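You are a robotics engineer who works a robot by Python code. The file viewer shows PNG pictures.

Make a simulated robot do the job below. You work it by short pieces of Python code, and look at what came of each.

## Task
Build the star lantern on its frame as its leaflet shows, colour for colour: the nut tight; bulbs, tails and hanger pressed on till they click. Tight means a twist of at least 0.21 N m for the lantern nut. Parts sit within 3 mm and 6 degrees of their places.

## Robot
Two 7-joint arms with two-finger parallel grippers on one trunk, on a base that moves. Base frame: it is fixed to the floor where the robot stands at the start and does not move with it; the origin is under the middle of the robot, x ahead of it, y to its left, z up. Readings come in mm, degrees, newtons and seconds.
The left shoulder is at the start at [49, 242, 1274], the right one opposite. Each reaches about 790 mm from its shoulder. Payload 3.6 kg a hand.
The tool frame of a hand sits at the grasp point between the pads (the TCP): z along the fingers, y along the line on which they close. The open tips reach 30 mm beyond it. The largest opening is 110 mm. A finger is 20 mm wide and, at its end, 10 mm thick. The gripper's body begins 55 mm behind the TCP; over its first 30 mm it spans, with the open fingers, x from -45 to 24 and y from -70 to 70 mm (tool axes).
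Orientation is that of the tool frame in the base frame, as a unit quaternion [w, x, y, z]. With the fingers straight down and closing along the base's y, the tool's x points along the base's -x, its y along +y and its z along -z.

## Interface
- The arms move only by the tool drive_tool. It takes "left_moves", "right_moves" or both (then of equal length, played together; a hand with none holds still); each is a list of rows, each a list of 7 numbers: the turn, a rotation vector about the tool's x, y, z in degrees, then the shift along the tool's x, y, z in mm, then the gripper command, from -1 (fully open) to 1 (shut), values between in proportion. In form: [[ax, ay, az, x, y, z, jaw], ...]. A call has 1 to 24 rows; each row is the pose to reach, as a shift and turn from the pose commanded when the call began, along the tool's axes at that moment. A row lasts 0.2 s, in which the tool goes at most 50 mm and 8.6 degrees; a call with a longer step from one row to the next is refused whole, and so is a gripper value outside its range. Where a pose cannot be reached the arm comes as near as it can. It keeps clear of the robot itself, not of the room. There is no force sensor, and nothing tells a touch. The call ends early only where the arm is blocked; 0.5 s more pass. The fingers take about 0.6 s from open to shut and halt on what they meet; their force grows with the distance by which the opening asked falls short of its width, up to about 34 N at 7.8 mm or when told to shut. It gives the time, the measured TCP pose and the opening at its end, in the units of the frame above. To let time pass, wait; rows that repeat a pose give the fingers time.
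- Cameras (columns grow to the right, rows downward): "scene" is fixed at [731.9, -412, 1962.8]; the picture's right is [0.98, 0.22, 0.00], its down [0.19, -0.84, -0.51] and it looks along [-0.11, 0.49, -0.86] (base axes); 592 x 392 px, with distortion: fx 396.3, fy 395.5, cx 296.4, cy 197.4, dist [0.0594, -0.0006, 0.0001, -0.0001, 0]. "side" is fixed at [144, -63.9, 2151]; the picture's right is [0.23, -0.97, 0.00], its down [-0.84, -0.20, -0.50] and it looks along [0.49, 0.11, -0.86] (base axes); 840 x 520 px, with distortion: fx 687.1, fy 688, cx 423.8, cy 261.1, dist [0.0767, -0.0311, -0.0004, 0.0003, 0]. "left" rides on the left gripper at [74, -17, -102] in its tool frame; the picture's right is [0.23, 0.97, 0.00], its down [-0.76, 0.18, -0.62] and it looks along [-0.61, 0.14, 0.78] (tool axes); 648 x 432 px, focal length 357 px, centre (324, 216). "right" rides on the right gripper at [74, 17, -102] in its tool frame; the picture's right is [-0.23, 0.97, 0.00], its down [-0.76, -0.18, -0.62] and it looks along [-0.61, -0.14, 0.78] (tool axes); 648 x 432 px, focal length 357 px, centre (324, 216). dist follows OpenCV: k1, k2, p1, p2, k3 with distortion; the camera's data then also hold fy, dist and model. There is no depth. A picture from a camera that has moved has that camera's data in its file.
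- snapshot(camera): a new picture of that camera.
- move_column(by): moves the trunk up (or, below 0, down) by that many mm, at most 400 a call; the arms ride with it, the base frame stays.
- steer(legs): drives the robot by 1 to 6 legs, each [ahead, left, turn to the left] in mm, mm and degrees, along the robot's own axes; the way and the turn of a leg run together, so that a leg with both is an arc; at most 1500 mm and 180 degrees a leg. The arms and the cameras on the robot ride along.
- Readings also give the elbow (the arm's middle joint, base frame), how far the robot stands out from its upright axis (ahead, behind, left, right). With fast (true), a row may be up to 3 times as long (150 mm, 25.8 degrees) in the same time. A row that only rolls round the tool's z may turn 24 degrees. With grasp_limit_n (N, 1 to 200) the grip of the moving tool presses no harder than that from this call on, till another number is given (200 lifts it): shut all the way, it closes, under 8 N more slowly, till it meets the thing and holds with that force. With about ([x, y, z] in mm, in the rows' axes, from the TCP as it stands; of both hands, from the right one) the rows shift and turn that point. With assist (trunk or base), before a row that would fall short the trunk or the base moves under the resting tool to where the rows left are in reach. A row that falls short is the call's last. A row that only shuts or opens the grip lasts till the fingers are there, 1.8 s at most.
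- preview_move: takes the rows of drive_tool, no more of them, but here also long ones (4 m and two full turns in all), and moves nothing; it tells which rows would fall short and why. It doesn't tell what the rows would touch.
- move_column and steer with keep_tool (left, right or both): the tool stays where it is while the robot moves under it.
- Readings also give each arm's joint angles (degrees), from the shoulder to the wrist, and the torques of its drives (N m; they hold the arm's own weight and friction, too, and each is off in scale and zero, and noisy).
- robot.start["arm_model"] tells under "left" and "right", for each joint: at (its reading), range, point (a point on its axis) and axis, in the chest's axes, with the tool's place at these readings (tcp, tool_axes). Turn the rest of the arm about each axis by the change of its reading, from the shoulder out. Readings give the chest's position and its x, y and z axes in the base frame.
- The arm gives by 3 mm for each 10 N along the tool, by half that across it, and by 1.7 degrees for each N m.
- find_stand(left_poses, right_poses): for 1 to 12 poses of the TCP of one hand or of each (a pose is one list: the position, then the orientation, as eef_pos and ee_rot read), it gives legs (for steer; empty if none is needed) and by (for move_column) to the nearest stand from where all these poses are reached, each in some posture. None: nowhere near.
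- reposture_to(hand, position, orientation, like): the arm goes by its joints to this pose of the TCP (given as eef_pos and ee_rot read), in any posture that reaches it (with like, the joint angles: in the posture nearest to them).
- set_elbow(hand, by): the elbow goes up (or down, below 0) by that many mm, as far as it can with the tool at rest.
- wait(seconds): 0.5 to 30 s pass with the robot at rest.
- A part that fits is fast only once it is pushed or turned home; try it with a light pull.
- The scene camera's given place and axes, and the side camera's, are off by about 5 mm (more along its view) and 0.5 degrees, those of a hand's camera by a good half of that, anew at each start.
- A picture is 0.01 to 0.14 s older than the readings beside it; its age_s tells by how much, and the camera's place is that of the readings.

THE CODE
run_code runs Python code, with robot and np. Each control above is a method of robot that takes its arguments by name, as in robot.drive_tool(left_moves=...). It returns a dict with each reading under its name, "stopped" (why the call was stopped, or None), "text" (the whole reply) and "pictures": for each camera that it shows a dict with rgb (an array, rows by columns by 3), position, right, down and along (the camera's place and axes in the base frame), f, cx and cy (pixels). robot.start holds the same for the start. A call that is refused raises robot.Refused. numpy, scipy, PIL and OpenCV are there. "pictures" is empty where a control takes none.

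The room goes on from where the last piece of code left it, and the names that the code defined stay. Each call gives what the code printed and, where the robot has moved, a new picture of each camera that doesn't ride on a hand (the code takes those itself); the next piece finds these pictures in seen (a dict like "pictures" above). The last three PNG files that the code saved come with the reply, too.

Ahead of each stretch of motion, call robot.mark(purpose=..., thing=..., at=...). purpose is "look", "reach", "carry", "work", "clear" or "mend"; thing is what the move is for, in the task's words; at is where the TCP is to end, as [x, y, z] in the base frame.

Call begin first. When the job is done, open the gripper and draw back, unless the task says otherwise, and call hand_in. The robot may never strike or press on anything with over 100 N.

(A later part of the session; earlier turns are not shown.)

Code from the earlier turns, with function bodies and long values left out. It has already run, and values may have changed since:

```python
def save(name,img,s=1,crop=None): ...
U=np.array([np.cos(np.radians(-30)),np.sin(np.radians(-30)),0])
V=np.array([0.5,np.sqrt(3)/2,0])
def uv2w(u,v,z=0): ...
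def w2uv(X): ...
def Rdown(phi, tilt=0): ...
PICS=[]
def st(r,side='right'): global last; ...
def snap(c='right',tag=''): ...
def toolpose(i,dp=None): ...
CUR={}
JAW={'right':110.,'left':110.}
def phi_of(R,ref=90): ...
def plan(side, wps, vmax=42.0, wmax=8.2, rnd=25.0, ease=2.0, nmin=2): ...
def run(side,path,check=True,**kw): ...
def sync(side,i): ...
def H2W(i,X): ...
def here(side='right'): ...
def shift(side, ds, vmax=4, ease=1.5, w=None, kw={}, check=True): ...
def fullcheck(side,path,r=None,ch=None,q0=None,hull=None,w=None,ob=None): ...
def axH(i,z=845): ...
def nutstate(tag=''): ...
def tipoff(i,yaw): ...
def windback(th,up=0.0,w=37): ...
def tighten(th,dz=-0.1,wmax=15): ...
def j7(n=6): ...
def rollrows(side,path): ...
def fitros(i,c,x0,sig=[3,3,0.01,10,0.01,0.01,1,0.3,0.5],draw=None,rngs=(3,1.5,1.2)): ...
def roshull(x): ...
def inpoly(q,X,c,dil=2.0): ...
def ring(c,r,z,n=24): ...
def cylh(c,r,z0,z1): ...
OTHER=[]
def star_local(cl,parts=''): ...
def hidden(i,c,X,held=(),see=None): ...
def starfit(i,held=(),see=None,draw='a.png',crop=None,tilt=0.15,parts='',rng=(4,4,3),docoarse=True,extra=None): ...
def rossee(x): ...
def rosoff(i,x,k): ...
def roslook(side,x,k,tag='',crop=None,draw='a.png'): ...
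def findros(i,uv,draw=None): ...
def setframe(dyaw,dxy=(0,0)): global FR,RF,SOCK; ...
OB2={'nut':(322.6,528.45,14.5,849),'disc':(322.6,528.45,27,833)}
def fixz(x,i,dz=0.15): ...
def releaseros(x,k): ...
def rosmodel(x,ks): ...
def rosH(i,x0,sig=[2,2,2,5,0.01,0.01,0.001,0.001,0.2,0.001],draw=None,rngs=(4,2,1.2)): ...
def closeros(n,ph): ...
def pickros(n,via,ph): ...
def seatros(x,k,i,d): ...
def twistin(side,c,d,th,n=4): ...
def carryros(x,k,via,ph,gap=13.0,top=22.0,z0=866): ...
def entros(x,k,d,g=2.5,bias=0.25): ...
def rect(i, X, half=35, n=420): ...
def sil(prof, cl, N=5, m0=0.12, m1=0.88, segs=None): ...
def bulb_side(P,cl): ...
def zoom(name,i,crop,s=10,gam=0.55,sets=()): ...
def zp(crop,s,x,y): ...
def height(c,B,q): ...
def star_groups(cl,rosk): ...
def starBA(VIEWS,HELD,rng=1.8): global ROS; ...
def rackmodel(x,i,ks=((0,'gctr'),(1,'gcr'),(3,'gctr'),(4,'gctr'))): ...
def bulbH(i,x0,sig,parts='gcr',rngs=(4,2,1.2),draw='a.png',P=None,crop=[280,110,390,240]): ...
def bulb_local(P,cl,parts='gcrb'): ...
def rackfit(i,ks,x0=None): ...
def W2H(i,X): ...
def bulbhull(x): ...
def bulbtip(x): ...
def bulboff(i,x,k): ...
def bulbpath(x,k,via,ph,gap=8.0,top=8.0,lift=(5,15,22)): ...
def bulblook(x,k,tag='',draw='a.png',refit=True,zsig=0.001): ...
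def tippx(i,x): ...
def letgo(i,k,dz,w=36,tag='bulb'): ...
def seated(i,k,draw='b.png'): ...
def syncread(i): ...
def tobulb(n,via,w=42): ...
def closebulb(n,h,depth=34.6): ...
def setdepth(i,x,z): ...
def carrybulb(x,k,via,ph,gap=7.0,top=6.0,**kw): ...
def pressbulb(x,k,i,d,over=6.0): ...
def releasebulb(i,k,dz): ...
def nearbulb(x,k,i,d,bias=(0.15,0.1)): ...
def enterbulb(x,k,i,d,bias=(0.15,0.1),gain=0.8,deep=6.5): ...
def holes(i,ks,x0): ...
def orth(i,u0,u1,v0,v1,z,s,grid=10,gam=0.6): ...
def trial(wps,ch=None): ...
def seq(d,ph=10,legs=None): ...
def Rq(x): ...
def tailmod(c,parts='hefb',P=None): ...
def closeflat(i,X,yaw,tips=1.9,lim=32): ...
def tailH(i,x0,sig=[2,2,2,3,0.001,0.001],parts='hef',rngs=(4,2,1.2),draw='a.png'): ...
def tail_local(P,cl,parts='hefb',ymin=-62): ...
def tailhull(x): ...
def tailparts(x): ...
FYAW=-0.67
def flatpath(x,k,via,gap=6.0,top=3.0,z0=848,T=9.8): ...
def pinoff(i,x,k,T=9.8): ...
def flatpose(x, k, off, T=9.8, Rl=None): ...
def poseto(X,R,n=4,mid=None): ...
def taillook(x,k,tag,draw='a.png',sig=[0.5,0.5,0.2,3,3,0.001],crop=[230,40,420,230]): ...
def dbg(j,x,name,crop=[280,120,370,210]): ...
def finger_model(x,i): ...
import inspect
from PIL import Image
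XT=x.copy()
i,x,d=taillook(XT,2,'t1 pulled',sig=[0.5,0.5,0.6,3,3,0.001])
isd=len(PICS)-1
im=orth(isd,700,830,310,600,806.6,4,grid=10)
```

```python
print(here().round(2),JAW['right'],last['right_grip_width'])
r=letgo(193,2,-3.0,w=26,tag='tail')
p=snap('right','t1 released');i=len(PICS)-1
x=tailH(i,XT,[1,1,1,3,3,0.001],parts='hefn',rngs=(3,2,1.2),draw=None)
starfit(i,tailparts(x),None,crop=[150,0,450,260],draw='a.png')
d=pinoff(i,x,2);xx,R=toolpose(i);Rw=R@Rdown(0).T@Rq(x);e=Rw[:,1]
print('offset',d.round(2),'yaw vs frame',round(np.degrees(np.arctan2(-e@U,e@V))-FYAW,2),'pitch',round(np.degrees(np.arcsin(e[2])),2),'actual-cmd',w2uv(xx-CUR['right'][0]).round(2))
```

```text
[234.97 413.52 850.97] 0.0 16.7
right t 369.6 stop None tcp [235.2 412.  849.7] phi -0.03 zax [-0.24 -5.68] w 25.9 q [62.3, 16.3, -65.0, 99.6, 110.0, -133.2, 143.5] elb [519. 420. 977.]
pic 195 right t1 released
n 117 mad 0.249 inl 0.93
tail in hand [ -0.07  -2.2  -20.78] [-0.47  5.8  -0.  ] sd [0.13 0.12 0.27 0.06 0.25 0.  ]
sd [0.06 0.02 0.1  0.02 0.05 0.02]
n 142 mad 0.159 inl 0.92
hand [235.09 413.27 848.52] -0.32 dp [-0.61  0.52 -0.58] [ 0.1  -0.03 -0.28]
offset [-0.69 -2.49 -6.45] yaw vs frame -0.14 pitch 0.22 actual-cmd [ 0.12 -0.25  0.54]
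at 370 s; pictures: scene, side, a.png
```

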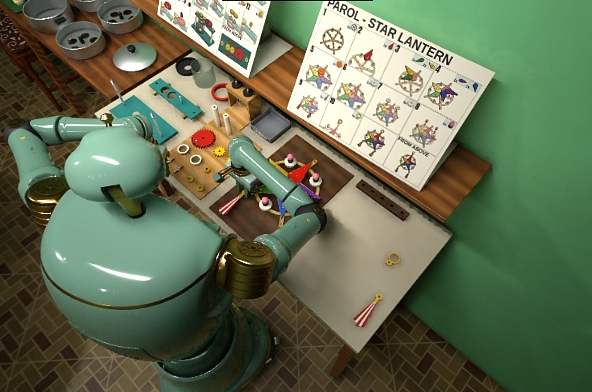

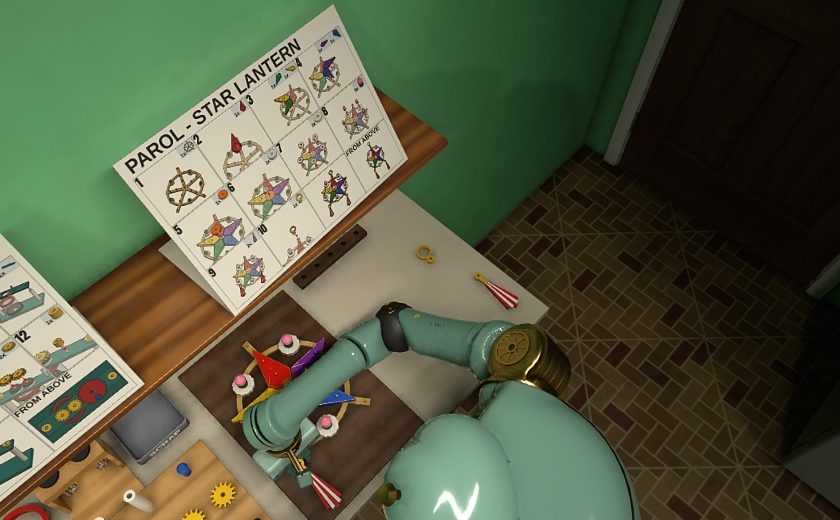

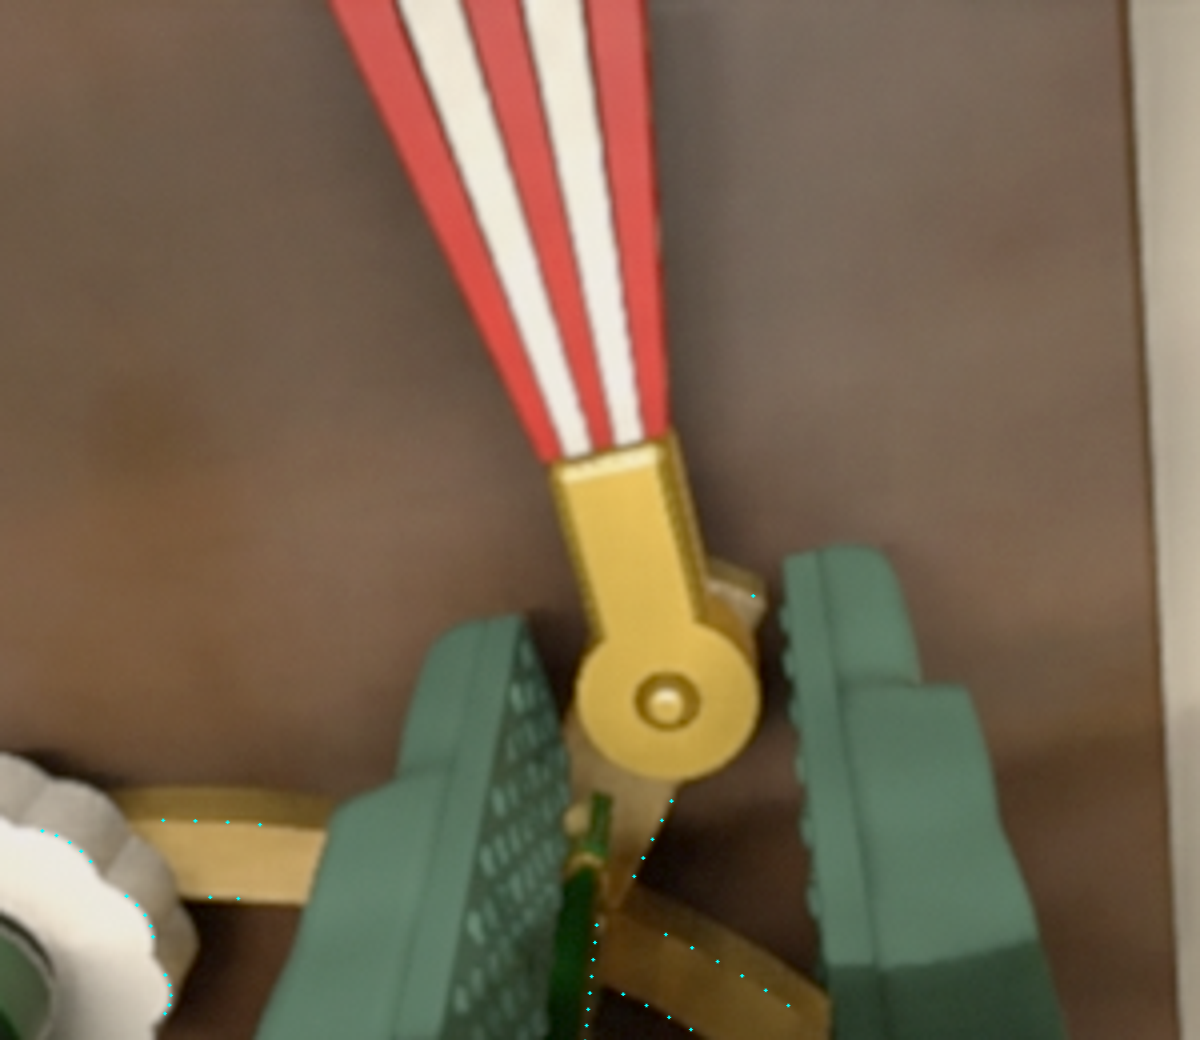

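```python
sync('right',195)
wps=[(235.2,411.5,864,0,26),(280,390,867,0,30),(360,390,867,0,36),(430,428,866,0,36),(600,460,862,0.5,36),(785.6,433,852,0.5,36),(785.8,435,836.5,0.5,36)]
path=plan('right',wps,vmax=44,rnd=18,ease=2.5)
o,cl,mg=fullcheck('right',path,ob=OB2)
print([w2uv(a[0]).round().tolist() for a in path])
```

```text
sync: actual-assumed [ 0.12 -0.25  0.54] [0.23 0.15 0.01]
shelf clearance wrist/forearm/elbow [ 72.  93. 134.] joint margins [82. 31. 80. 14. 48. 30. 21.] elbow z min 981 end [ 24. 114. -66. 114. 108. -42.  36.] [ 835.  267. 1257.]
rows 16 [('tpin2', 6.8, 'hand', 1), ('sock2', 10.4, 'hand', 4), ('tpin3', 11.3, 'hand', 4), ('pin3_89', 28.9, 'hand', 5), ('pin2_89', 33.5, 'hand', 0), ('sock3', 40.5, 'hand', 6)]
[[235.0, 412.0, 857.0], [256.0, 401.0, 865.0], [296.0, 390.0, 867.0], [339.0, 390.0, 867.0], [381.0, 401.0, 867.0], [420.0, 422.0, 866.0], [462.0, 434.0, 865.0], [505.0, 442.0, 864.0], [548.0, 450.0, 863.0], [591.0, 458.0, 862.0], [635.0, 455.0, 860.0], [678.0, 449.0, 858.0], [721.0, 442.0, 855.0], [762.0, 436.0, 853.0], [786.0, 434.0, 845.0], [786.0, 435.0, 836.0]]
at 370 s; pictures: none, as the robot has not moved
```

```python
wps=[(235.2,411.5,878,0,26),(280,390,876,0,30),(360,390,872,0,36),(430,428,870,0,36),(600,460,866,0.5,36),(785.6,433,858,0.5,36),(785.8,435,836.5,0.5,36)]
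path=plan('right',wps,vmax=44,rnd=14,ease=3.5)
o,cl,mg=fullcheck('right',path,ob=OB2)
print([w2uv(a[0]).round().tolist() for a in path])
assert cl>6 and mg>8
robot.mark(purpose='reach',thing='tail',at=path[-1][0].tolist())
r=run('right',path)
p=snap('right','at t2');i=len(PICS)-1
xx,R=toolpose(i);print(w2uv(xx).round(2),phi_of(R))
x0=np.r_[W2H(i,uv2w(785.8,435,806.5))[0],0.5-phi_of(R),0,0]
save('b.png',p['rgb'],2)
x=tailH(i,x0,[3,3,0.7,3,0.3,0.001],parts='hefn',rngs=(6,4,2,1.2),draw='a.png')
print(w2uv(H2W(i,x[:3])[0]).round(2),x[3]+phi_of(R))
```

```text
shelf clearance wrist/forearm/elbow [ 70.  92. 125.] joint margins [84. 30. 80. 14. 46. 30. 20.] elbow z min 979 end [ 25. 114. -67. 114. 108. -43.  36.] [ 836.  265. 1255.]
rows 18 [('tpin2', 9.7, 'hand', 0), ('sock2', 11.2, 'hand', 5), ('tpin3', 16.0, 'hand', 5), ('pin3_89', 30.3, 'hand', 6), ('pin2_89', 33.0, 'hand', 0), ('sock3', 40.7, 'hand', 7)]
[[235.0, 413.0, 855.0], [237.0, 411.0, 872.0], [262.0, 399.0, 877.0], [301.0, 390.0, 875.0], [343.0, 390.0, 873.0], [383.0, 402.0, 871.0], [420.0, 422.0, 870.0], [460.0, 434.0, 869.0], [501.0, 441.0, 868.0], [543.0, 449.0, 867.0], [584.0, 457.0, 866.0], [626.0, 456.0, 865.0], [667.0, 450.0, 863.0], [709.0, 444.0, 861.0], [749.0, 438.0, 860.0], [779.0, 434.0, 857.0], [786.0, 434.0, 842.0], [786.0, 435.0, 836.0]]
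right t 373.6 stop None tcp [786.3 437.6 837.8] phi 0.51 zax [ 0.03 -0.41] w 35.7 q [25.3, 113.7, -65.7, 113.5, 108.9, -43.9, 36.0] elb [ 838.  268. 1253.]
pic 196 right at t2
[787.13 437.95 837.79] 0.5103731509066165
n 114 mad 0.138 inl 0.99
tail in hand [ -2.41  -4.26 -30.89] [ 0.15 -0.29  0.  ] sd [0.05 0.05 0.13 0.03 0.14 0.  ]
[784.77 433.47 806.93] 0.6559785690868214
at 374 s; pictures: scene, side, b.png, a.png
```

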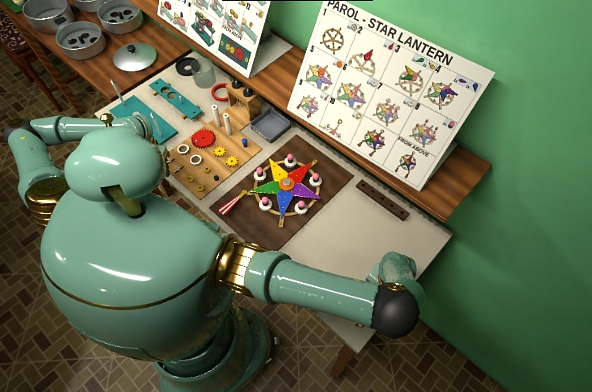

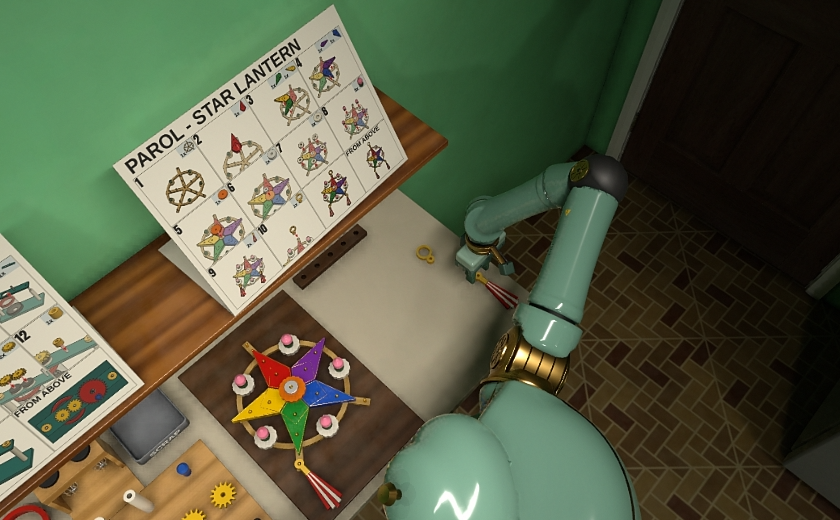

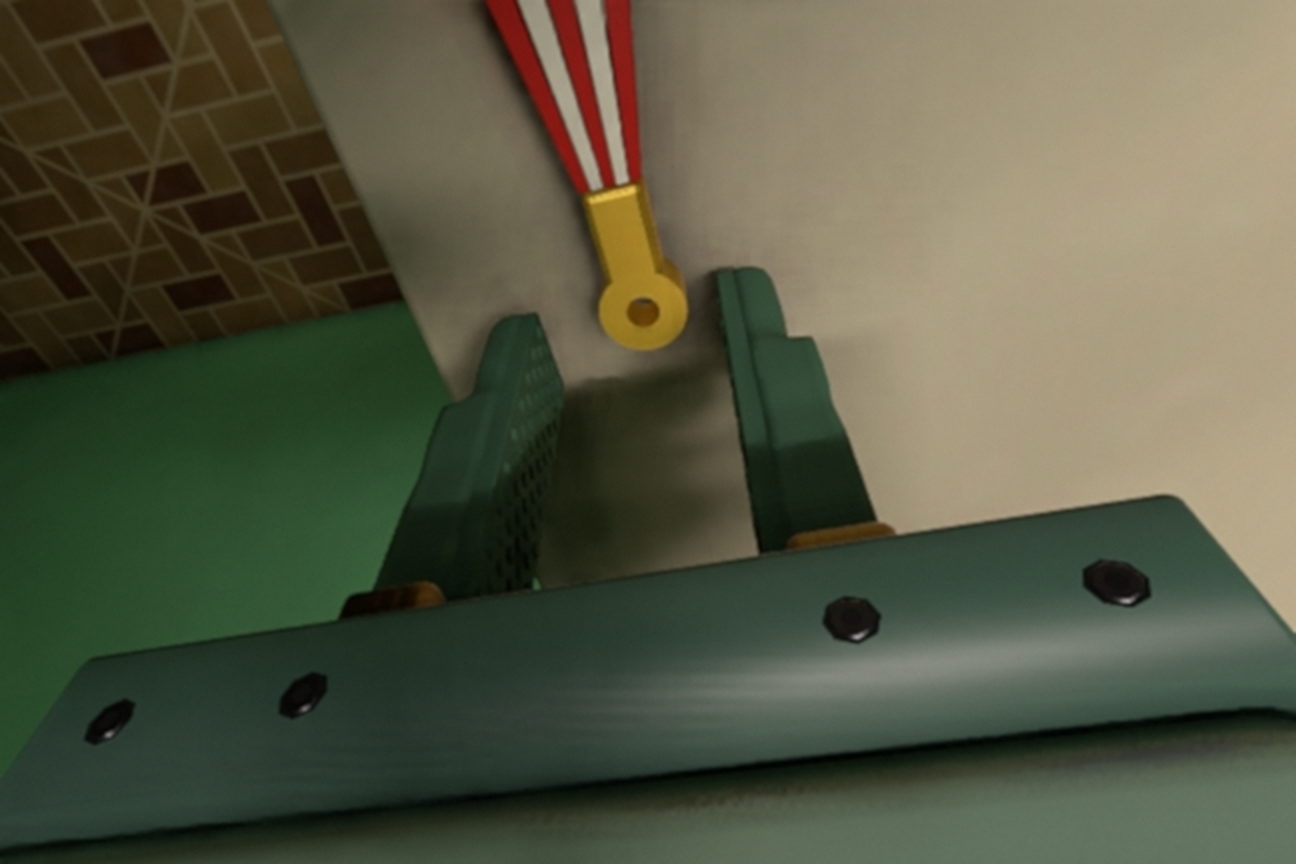

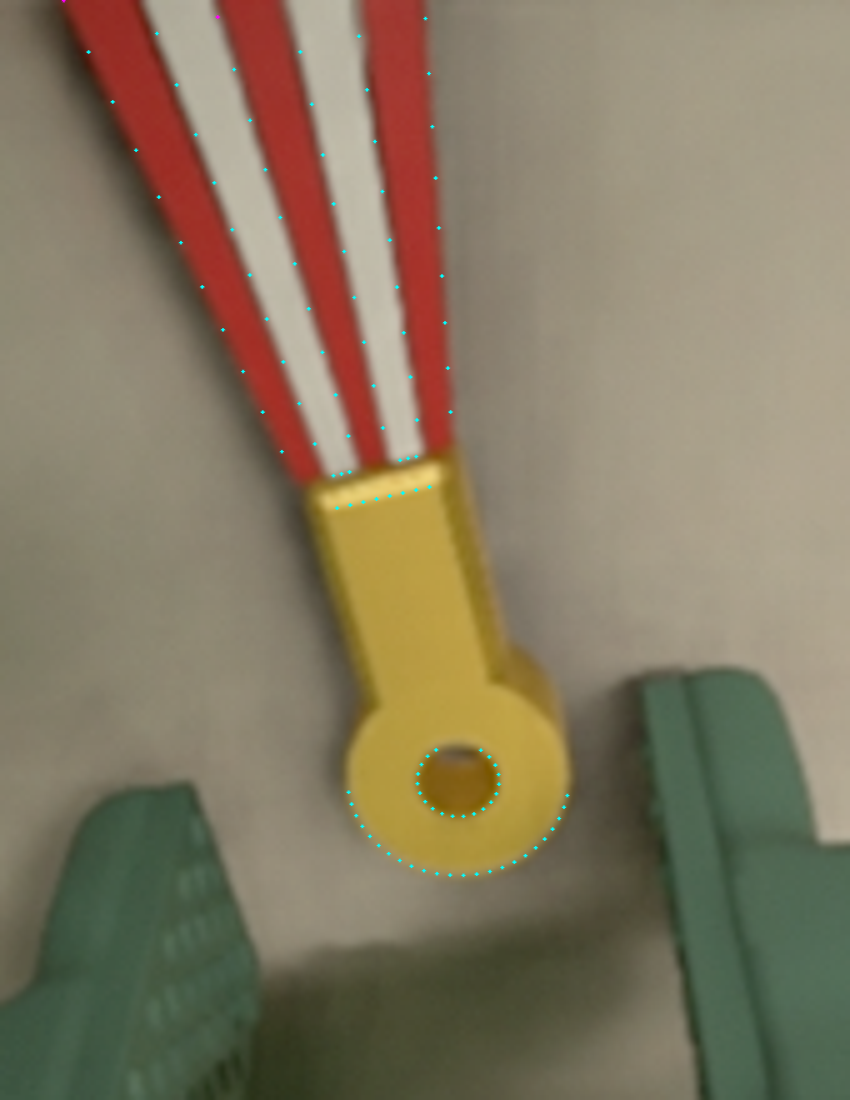

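```python
Xw=H2W(i,x[:3])[0];yaw=x[3]+phi_of(R)
robot.mark(purpose='reach',thing='tail',at=(np.r_[Xw[:2],832.3]).tolist())
r=closeflat(i,Xw,yaw,tips=5.7)
p=snap('right','grip t2');i=len(PICS)-1
xx,R=toolpose(i);print(w2uv(xx).round(2),phi_of(R),w2uv(xx-CUR['right'][0]).round(2))
x0=np.r_[uv2w(0.3,0,-25.6),0,0,0]
x=tailH(i,x0,[2,2,1,3,1,0.001],parts='hefn',rngs=(4,2,1.2),draw='a.png')
print(w2uv(H2W(i,x[:3])[0]).round(2),x[3]+phi_of(R))
```

```text
shift [-2.66 -4.49 -5.49] turn 0.15
right t 375.1 stop None tcp [783.7 433.5 833.3] phi 1.08 zax [ 0.19 -0.37] w 17.1 q [24.8, 113.4, -66.3, 114.4, 106.7, -42.7, 37.0] elb [ 838.  267. 1254.]
pic 197 right grip t2
[784.75 433.57 832.39] 1.0818655501741148 [1.61 3.05 1.38]
n 110 mad 0.168 inl 0.98
tail in hand [  0.21   0.86 -24.98] [-0.03 -0.15 -0.  ] sd [0.07 0.07 0.16 0.04 0.14 0.  ]
[785.01 434.26 807.41] 1.0483432348916728
at 375 s; pictures: scene, side, a.png
```

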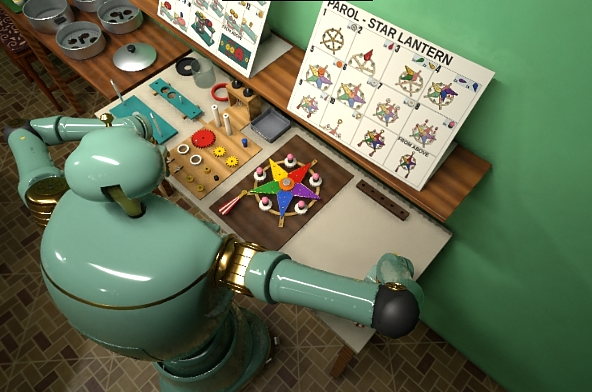

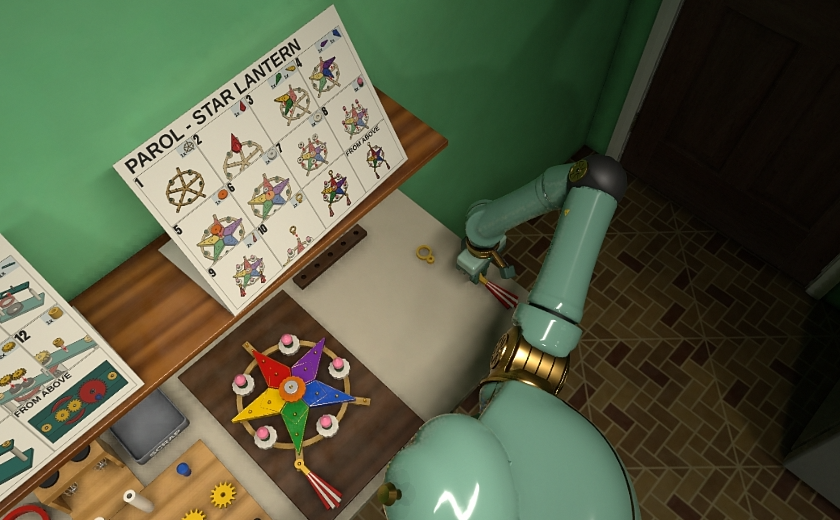

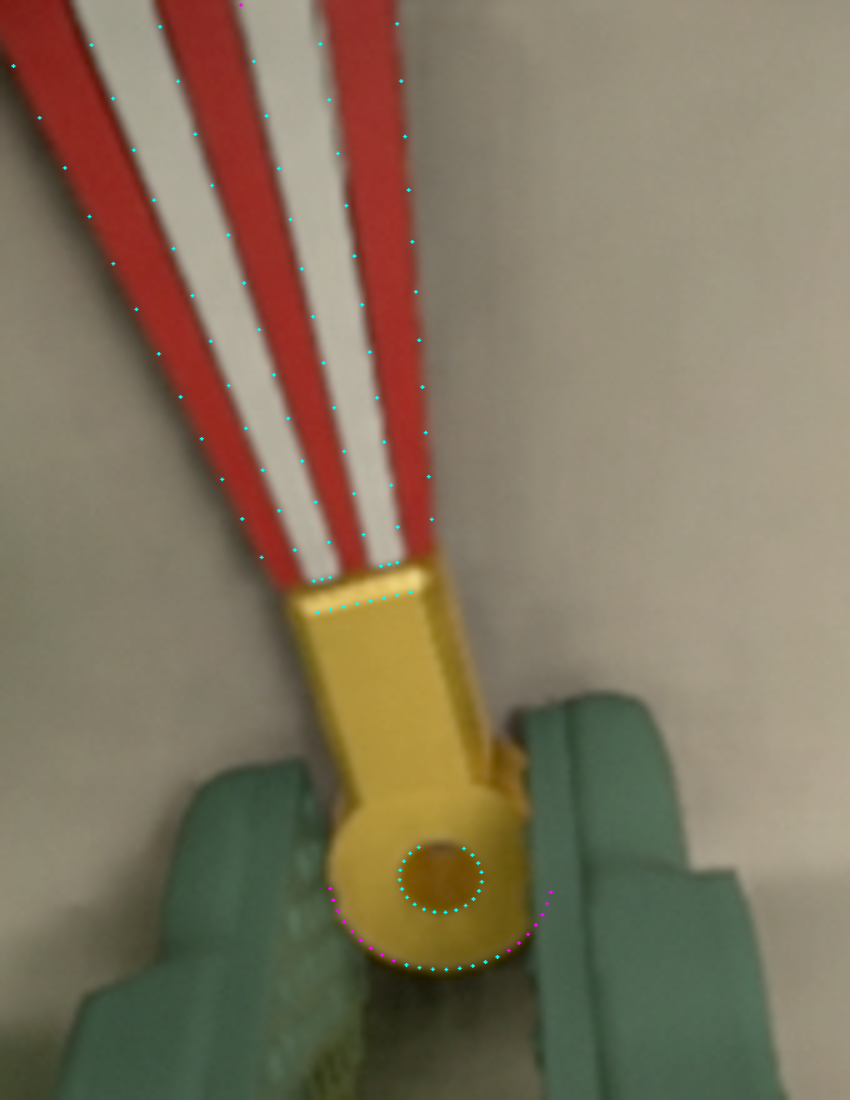

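```python
XT=x.copy()
path,t=flatpath(XT,3,[(600,450,866),(470,412,868)],gap=6.0,top=3.0,z0=852)
o,cl,mg=fullcheck('right',path,hull=tailhull(XT),w=17,ob=OB2)
print([w2uv(a[0]).round().tolist() for a in path],t)
assert cl>4 and mg>8
robot.mark(purpose='carry',thing='tail',at=path[-1][0].tolist())
r=run('right',path)
i,x,d=taillook(XT,3,'t2 hover',sig=[1,1,0.6,3,4,0.001],crop=[150,0,450,260])
```

```text
shelf clearance wrist/forearm/elbow [ 84. 103. 161.] joint margins [81. 31. 81.  8. 50. 27. 28.] elbow z min 984 end [  50.   46.  -54.  131.  113. -137.  144.] [687. 395. 984.]
rows 13 [('tpin3', 7.9, 'hand', 12), ('pin3_89', 37.1, 'hand', 12), ('sock2', 49.7, 'hand', 12), ('sock3', 62.0, 'hand', 10), ('pin3_49', 75.9, 'hand', 12), ('nut', 95.2, 'hand', 12)]
[[783.0, 431.0, 839.0], [769.0, 432.0, 853.0], [733.0, 436.0, 856.0], [695.0, 440.0, 859.0], [657.0, 444.0, 862.0], [619.0, 448.0, 865.0], [582.0, 445.0, 866.0], [545.0, 434.0, 867.0], [508.0, 423.0, 867.0], [472.0, 413.0, 868.0], [435.0, 410.0, 868.0], [413.0, 409.0, 868.0], [407.0, 409.0, 865.0]] [406.63624482 408.72590884 865.4832578 ]
right t 378.1 stop None tcp [405.9 408.5 866.4] phi -0.51 zax [ 0.08 -0.31] w 17.1 q [51.1, 46.1, -56.0, 130.6, 112.5, -134.8, 143.7] elb [686. 399. 988.]
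pic 198 right t2 hover
n 111 mad 0.143 inl 0.97
tail in hand [  0.27   1.   -25.6 ] [ 0.12  0.24 -0.  ] sd [0.06 0.06 0.13 0.03 0.12 0.  ]
sd [0.03 0.04 0.05 0.02 0.04 0.03]
n 224 mad 0.165 inl 0.92
hand [403.87 408.59 866.29] -0.88 dp [-1.88  0.14  0.93] [-0.05 -0.16 -0.47]
offset [-2.55 -0.16  6.18] yaw vs frame -0.08 pitch (eye up) -0.09 actual-cmd [-2.76 -0.13  0.81] [10.31, 3.82, 6.91, 2.7, -0.23, 0.07, -0.23]
at 378 s; pictures: scene, side, a.png
```

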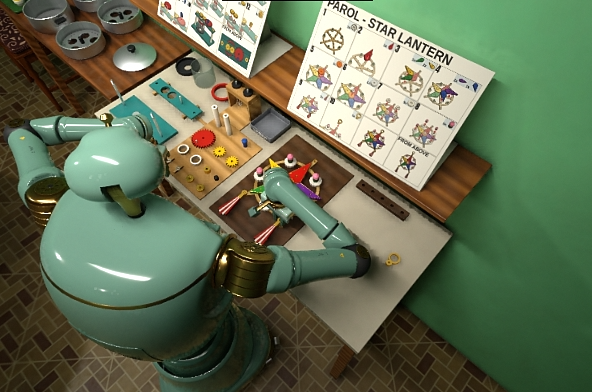

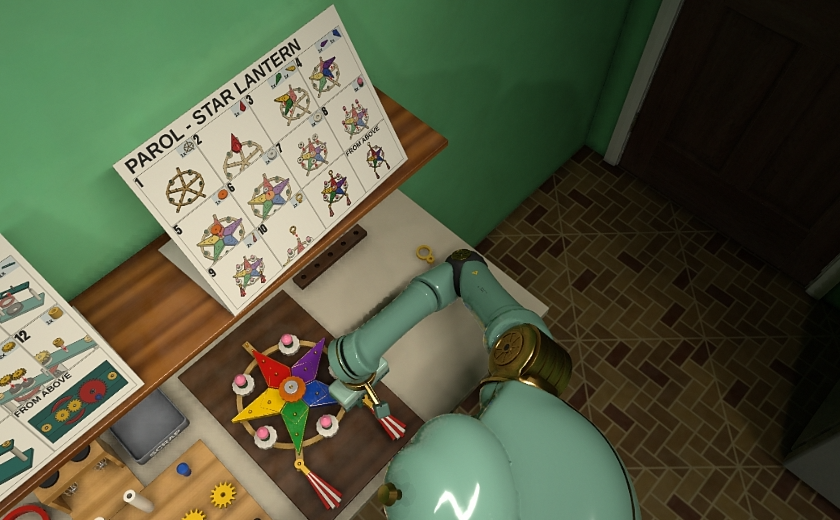

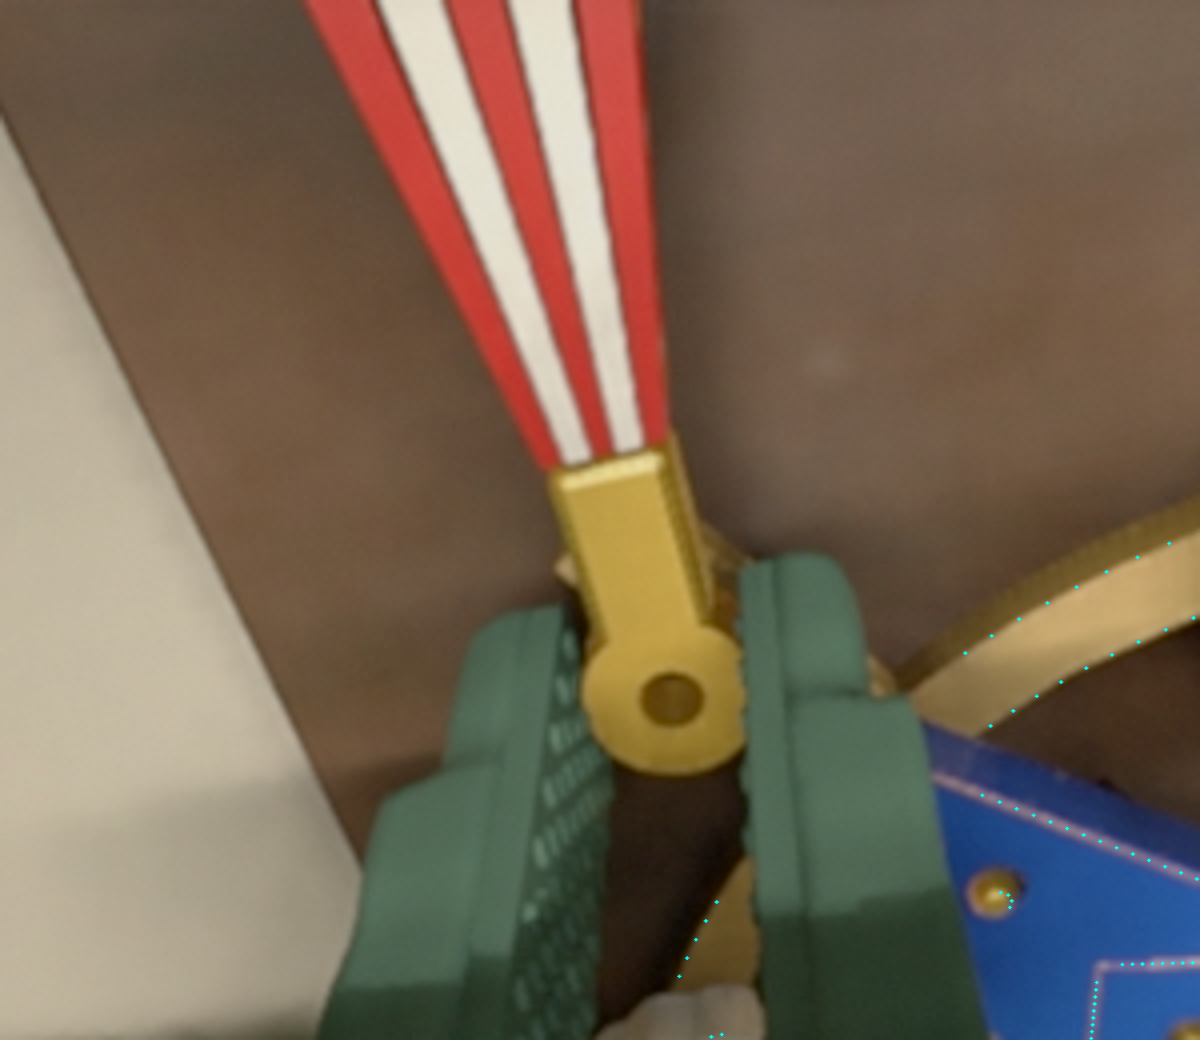

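```python
XT=x.copy()
robot.mark(purpose='carry',thing='tail',at=uv2w(*(here()+[2.55,0.16,-5])).tolist())
r=shift('right',[[2.55,0.16,-5.0]],vmax=4)
i,x,d=taillook(XT,3,'t2 near',sig=[0.5,0.5,0.4,3,3,0.001],crop=[150,0,450,260])
```

```text
right t 379.0 stop None tcp [408.6 409.2 860.8] phi -0.51 zax [-0.02 -0.26] w 17.1 q [49.5, 46.7, -55.2, 130.7, 111.1, -134.0, 142.2] elb [693. 394. 987.]
pic 199 right t2 near
n 110 mad 0.142 inl 0.97
tail in hand [  0.28   1.07 -25.73] [ 0.14  0.36 -0.  ] sd [0.05 0.05 0.12 0.03 0.11 0.  ]
sd [0.03 0.04 0.05 0.02 0.04 0.03]
n 201 mad 0.156 inl 0.95
hand [407.99 408.91 861.12] -0.87 dp [-1.23 -0.65  0.58] [-0.05 -0.2  -0.35]
offset [1.56 0.24 0.88] yaw vs frame -0.06 pitch (eye up) 0.01 actual-cmd [-1.2   0.02  0.64] [9.96, 4.18, 6.83, 2.69, -0.28, -0.03, -0.23]
at 379 s; pictures: scene, side, a.png
```

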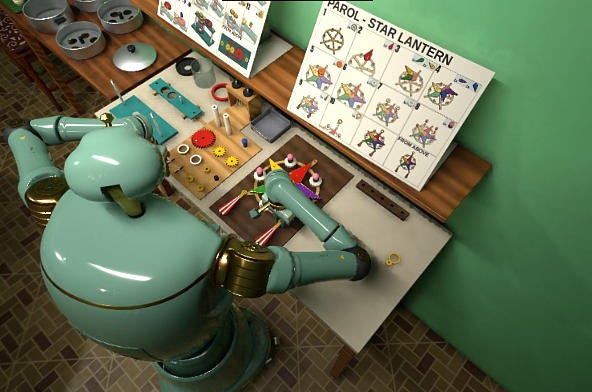

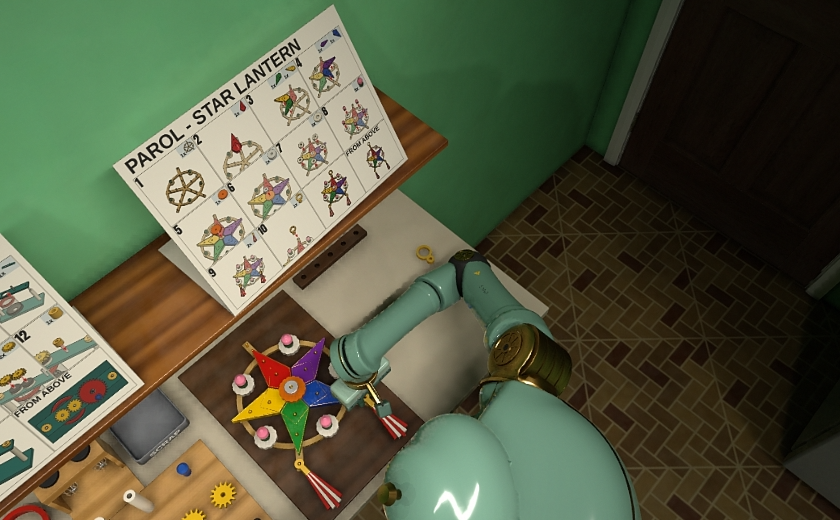

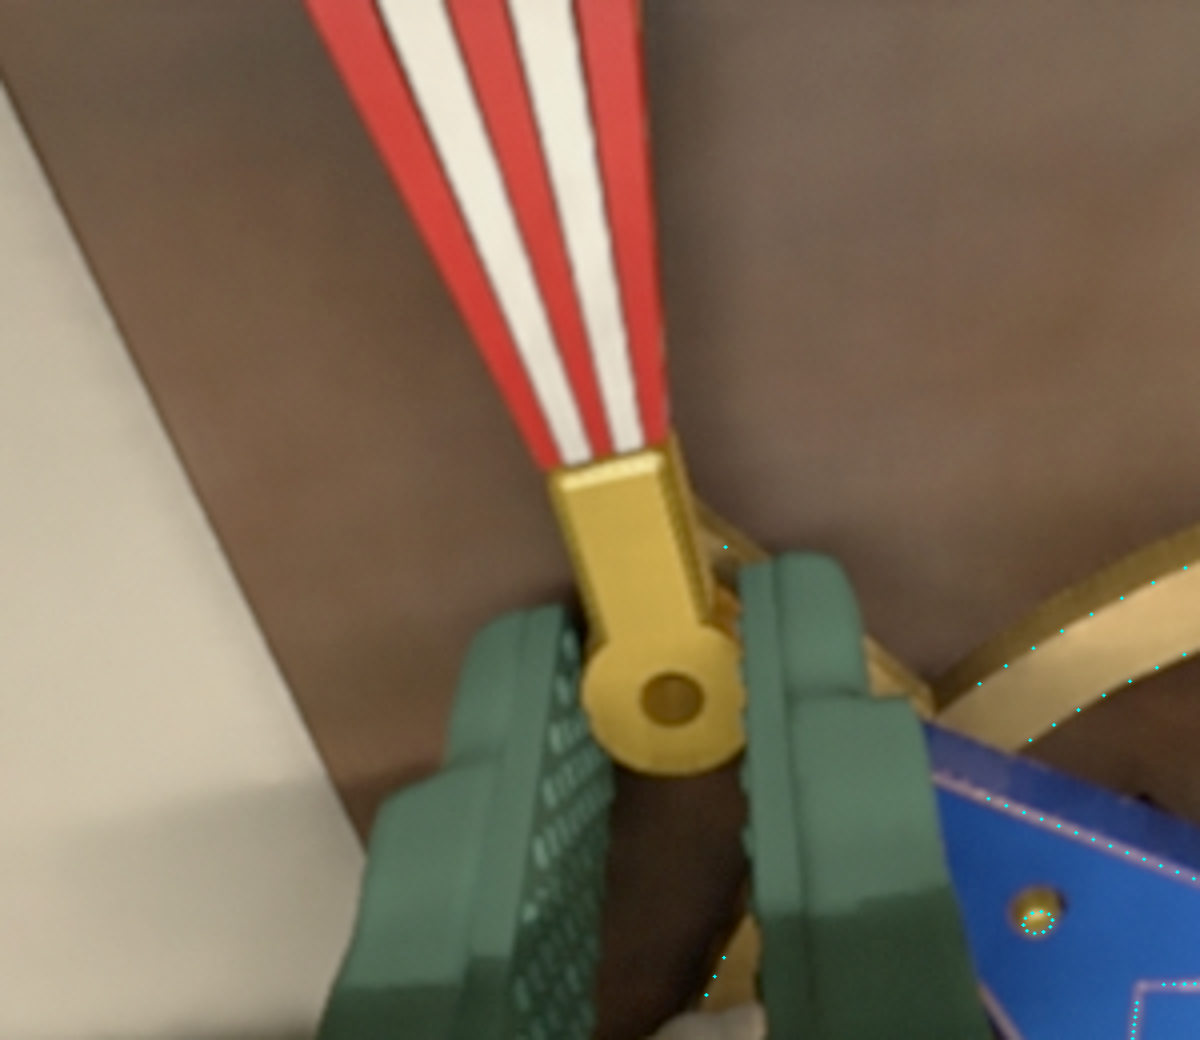

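```python
robot.mark(purpose='carry',thing='tail',at=uv2w(*(here()+[-1.2,-0.1,-6])).tolist())
r=shift('right',[[-1.2,-0.1,-0.8],[-1.2,-0.1,-6.0]],vmax=3)
i,x,d=taillook(XT,3,'t2 on',sig=[0.5,0.5,0.4,3,3,0.001],crop=[150,0,450,260])
```

```text
right t 379.9 stop None tcp [408.4 408.8 856.1] phi -0.51 zax [-0.02 -0.26] w 17.1 q [48.5, 46.4, -55.1, 130.3, 109.6, -133.5, 141.3] elb [690. 392. 986.]
pic 200 right t2 on
n 111 mad 0.151 inl 0.98
tail in hand [  0.26   1.02 -25.62] [ 0.14  0.36 -0.  ] sd [0.05 0.05 0.12 0.03 0.11 0.  ]
sd [0.06 0.08 0.08 0.04 0.06 0.05]
n 185 mad 0.163 inl 0.96
hand [406.9  408.87 855.91] -0.89 dp [-1.61 -0.34 -0.37] [-0.05 -0.11 -0.41]
offset [ 0.39  0.16 -4.21] yaw vs frame -0.08 pitch (eye up) 0.04 actual-cmd [-1.08  0.08  1.43] [10.13, 3.61, 6.21, 2.33, -0.12, -0.17, -0.16]
at 380 s; pictures: scene, side, a.png
```

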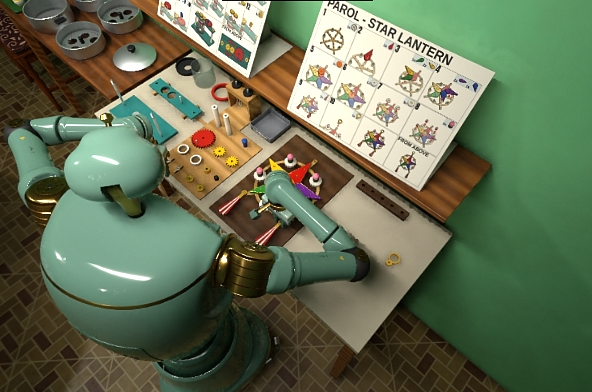

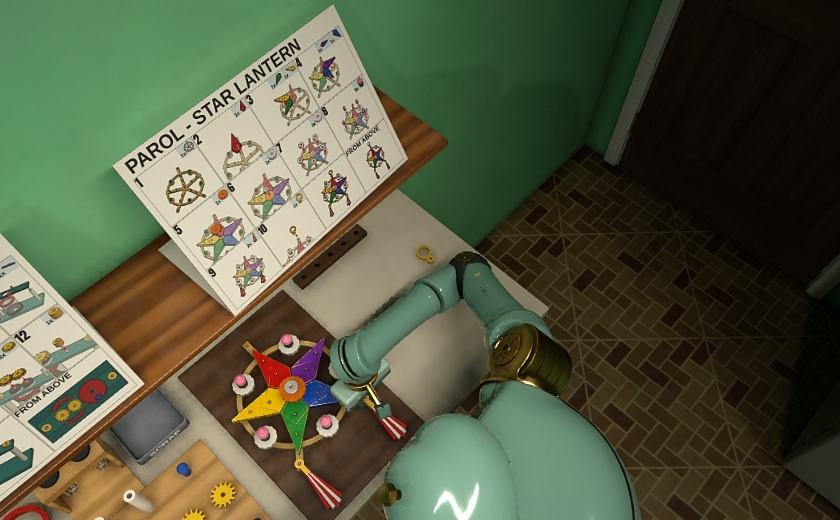

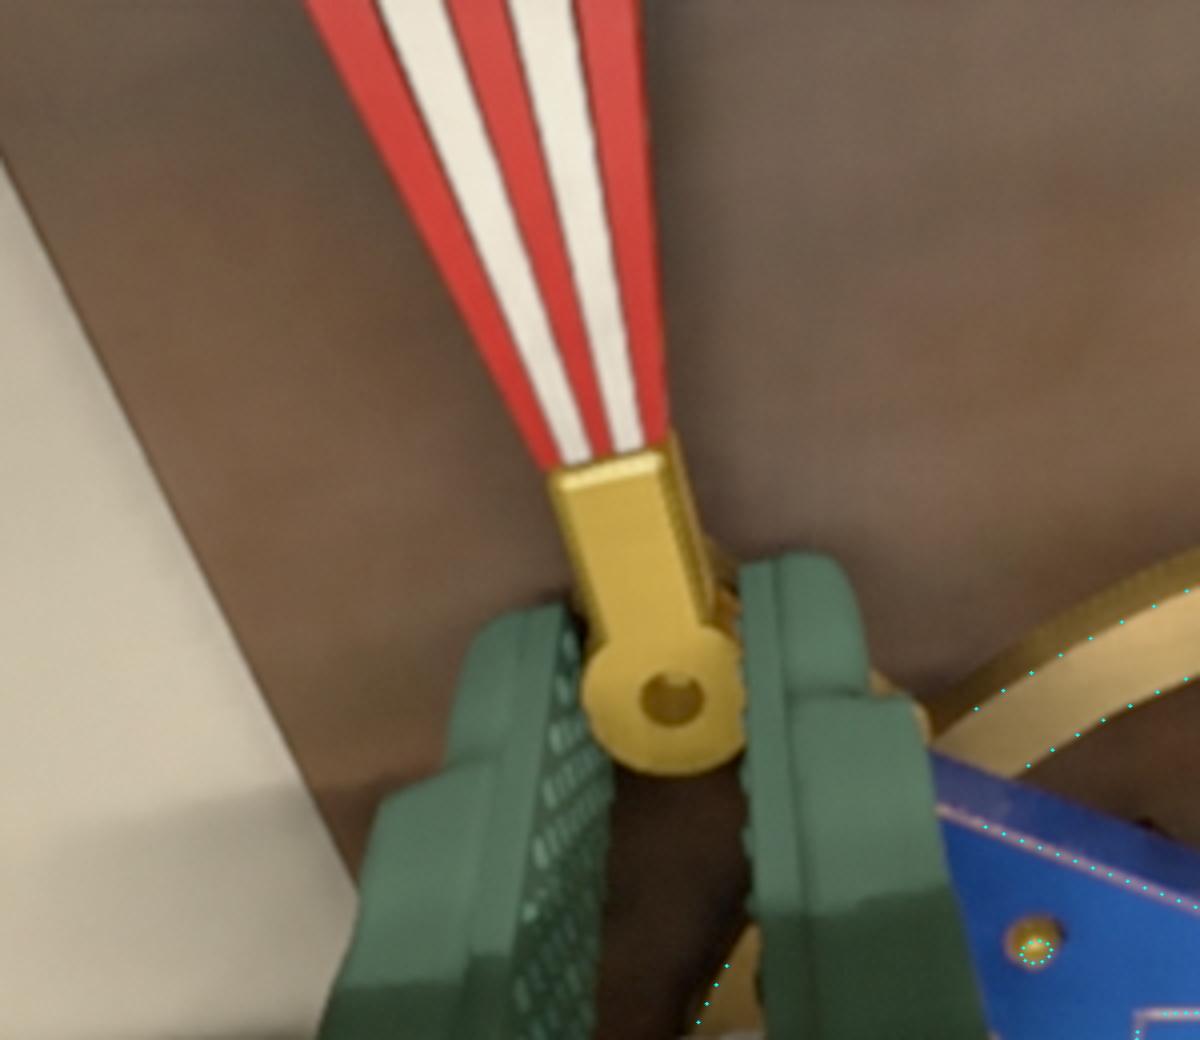

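```python
robot.mark(purpose='work',thing='tail',at=uv2w(*(here()+[-0.2,0,-7.1])).tolist())
r=shift('right',[[-0.2,0,-13.4]],vmax=4)
i,x,d=taillook(XT,3,'t2 pressed',sig=[0.5,0.5,0.6,3,3,0.001],crop=[150,0,450,260]);print('gap',round(d[2]+11.7,2))
```

```text
right t 381.0 stop None tcp [407.9 409.1 848.2] phi -0.41 zax [-0.12 -0.2 ] w 17.1 q [47.1, 46.0, -54.8, 129.5, 107.4, -132.6, 139.7] elb [692. 390. 980.]
pic 201 right t2 pressed
n 111 mad 0.149 inl 0.97
tail in hand [  0.23   0.93 -25.33] [ 0.14  0.38 -0.  ] sd [0.05 0.05 0.12 0.03 0.11 0.  ]
sd [0.05 0.05 0.08 0.03 0.05 0.04]
n 128 mad 0.165 inl 0.95
hand [406.23 408.69 849.18] -0.96 dp [-2.   -0.97  0.89] [-0.03 -0.29 -0.53]
offset [ -0.26  -0.02 -10.65] yaw vs frame -0.15 pitch (eye up) 0.18 actual-cmd [-1.55 -0.09  8.1 ] [5.29, 3.43, 2.25, -0.16, -0.11, 0.16, -0.23]
gap 1.05
at 381 s; pictures: scene, side, a.png
```

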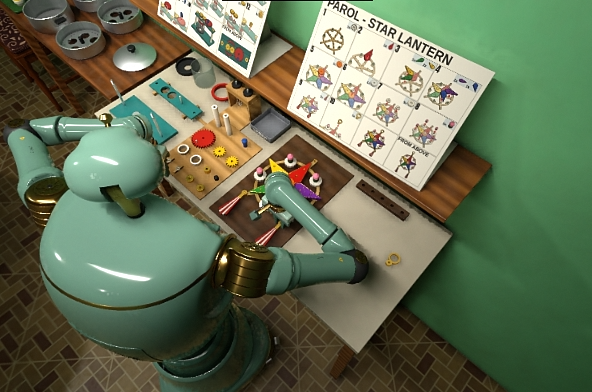

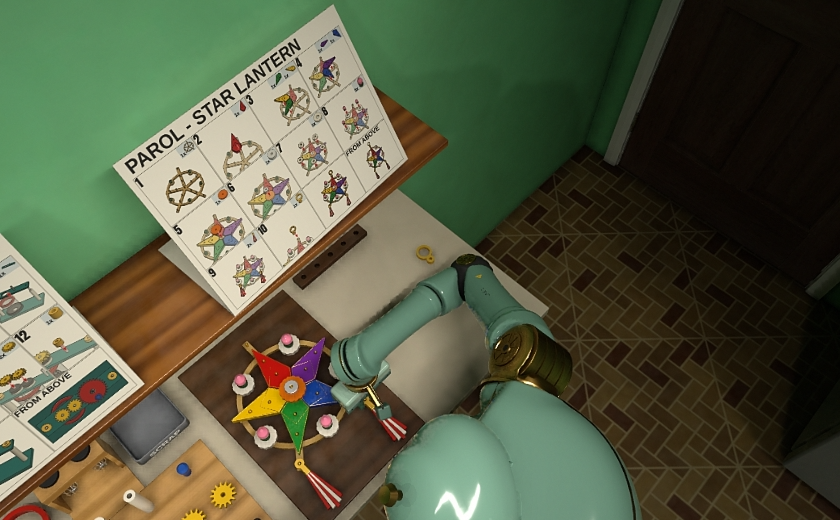

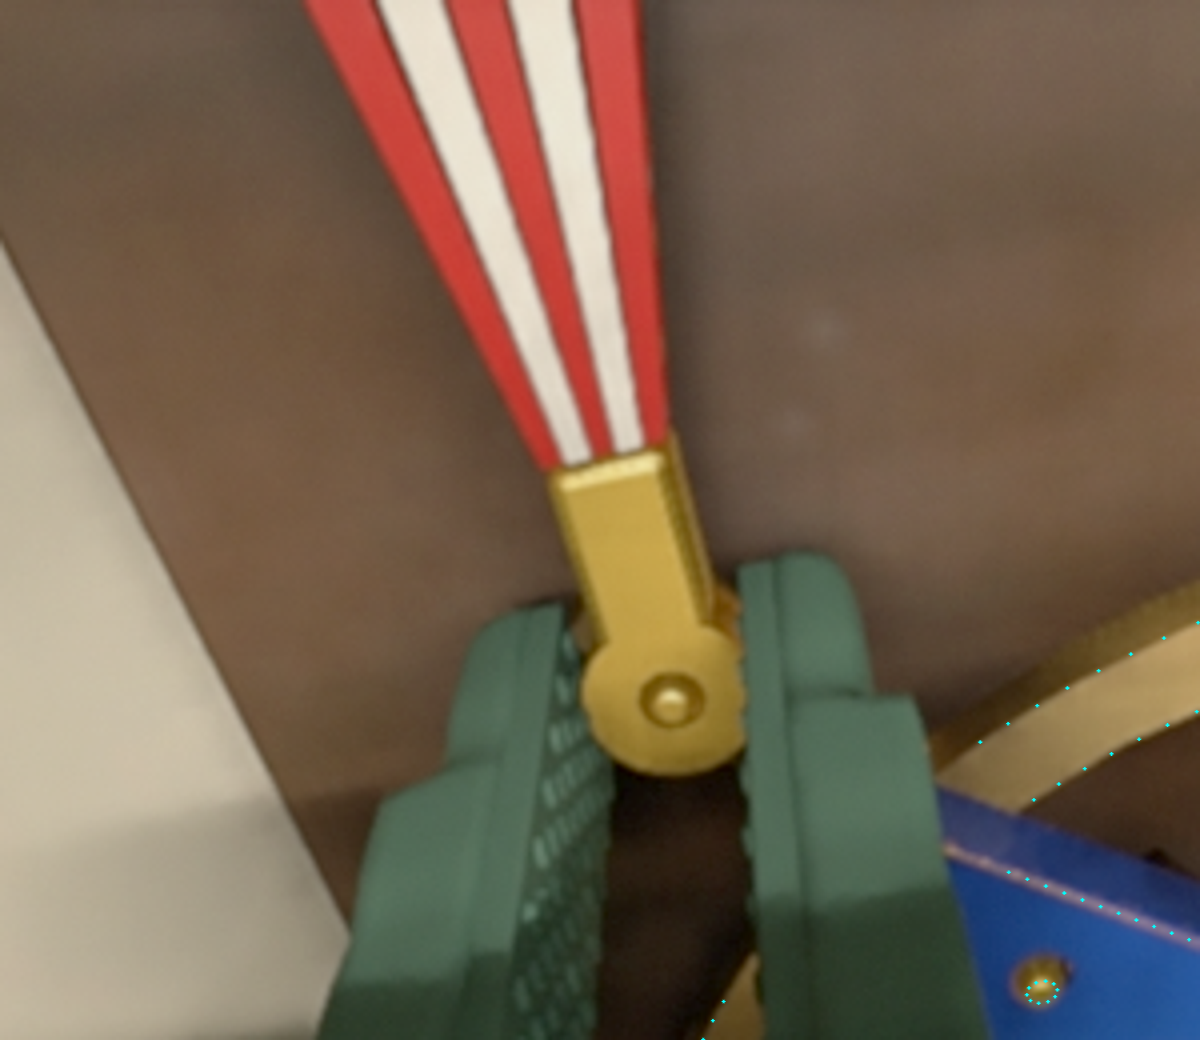

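```python
ip=i
robot.mark(purpose='work',thing='tail',at=uv2w(*(here()+[0,0,9.8])).tolist())
r=shift('right',[[0,0,10.0]],vmax=4)
i,x,d=taillook(XT,3,'t2 pulled',sig=[0.5,0.5,0.6,3,3,0.001],crop=[150,0,450,260]);print('gap',round(d[2]+11.7,2))
cr=lambda k:np.array(Image.fromarray(PICS[k]['rgb'][150:200,292:342]).resize((400,400),Image.BICUBIC))
save('b.png',np.hstack([cr(193),cr(ip),cr(i)]))
```

```text
right t 382.5 stop None tcp [408.3 410.1 851.4] phi -0.41 zax [ 0.22 -0.53] w 17.1 q [48.5, 46.2, -55.6, 129.6, 108.9, -132.9, 140.7] elb [690. 390. 980.]
pic 202 right t2 pulled
n 111 mad 0.156 inl 0.97
tail in hand [  0.24   0.97 -25.38] [ 0.16  0.34 -0.  ] sd [0.05 0.05 0.13 0.03 0.12 0.  ]
sd [0.04 0.05 0.07 0.03 0.05 0.04]
n 126 mad 0.154 inl 0.97
hand [406.31 408.56 849.36] -0.98 dp [-2.51 -2.   -1.57] [ 0.41  0.02 -0.55]
offset [ -0.21  -0.08 -10.53] yaw vs frame -0.15 pitch (eye up) 0.22 actual-cmd [-1.48 -0.22 -1.73] [11.6, 3.87, 7.19, 3.33, -0.31, -0.14, -0.15]
gap 1.17
at 382 s; pictures: scene, side, a.png, b.png
```

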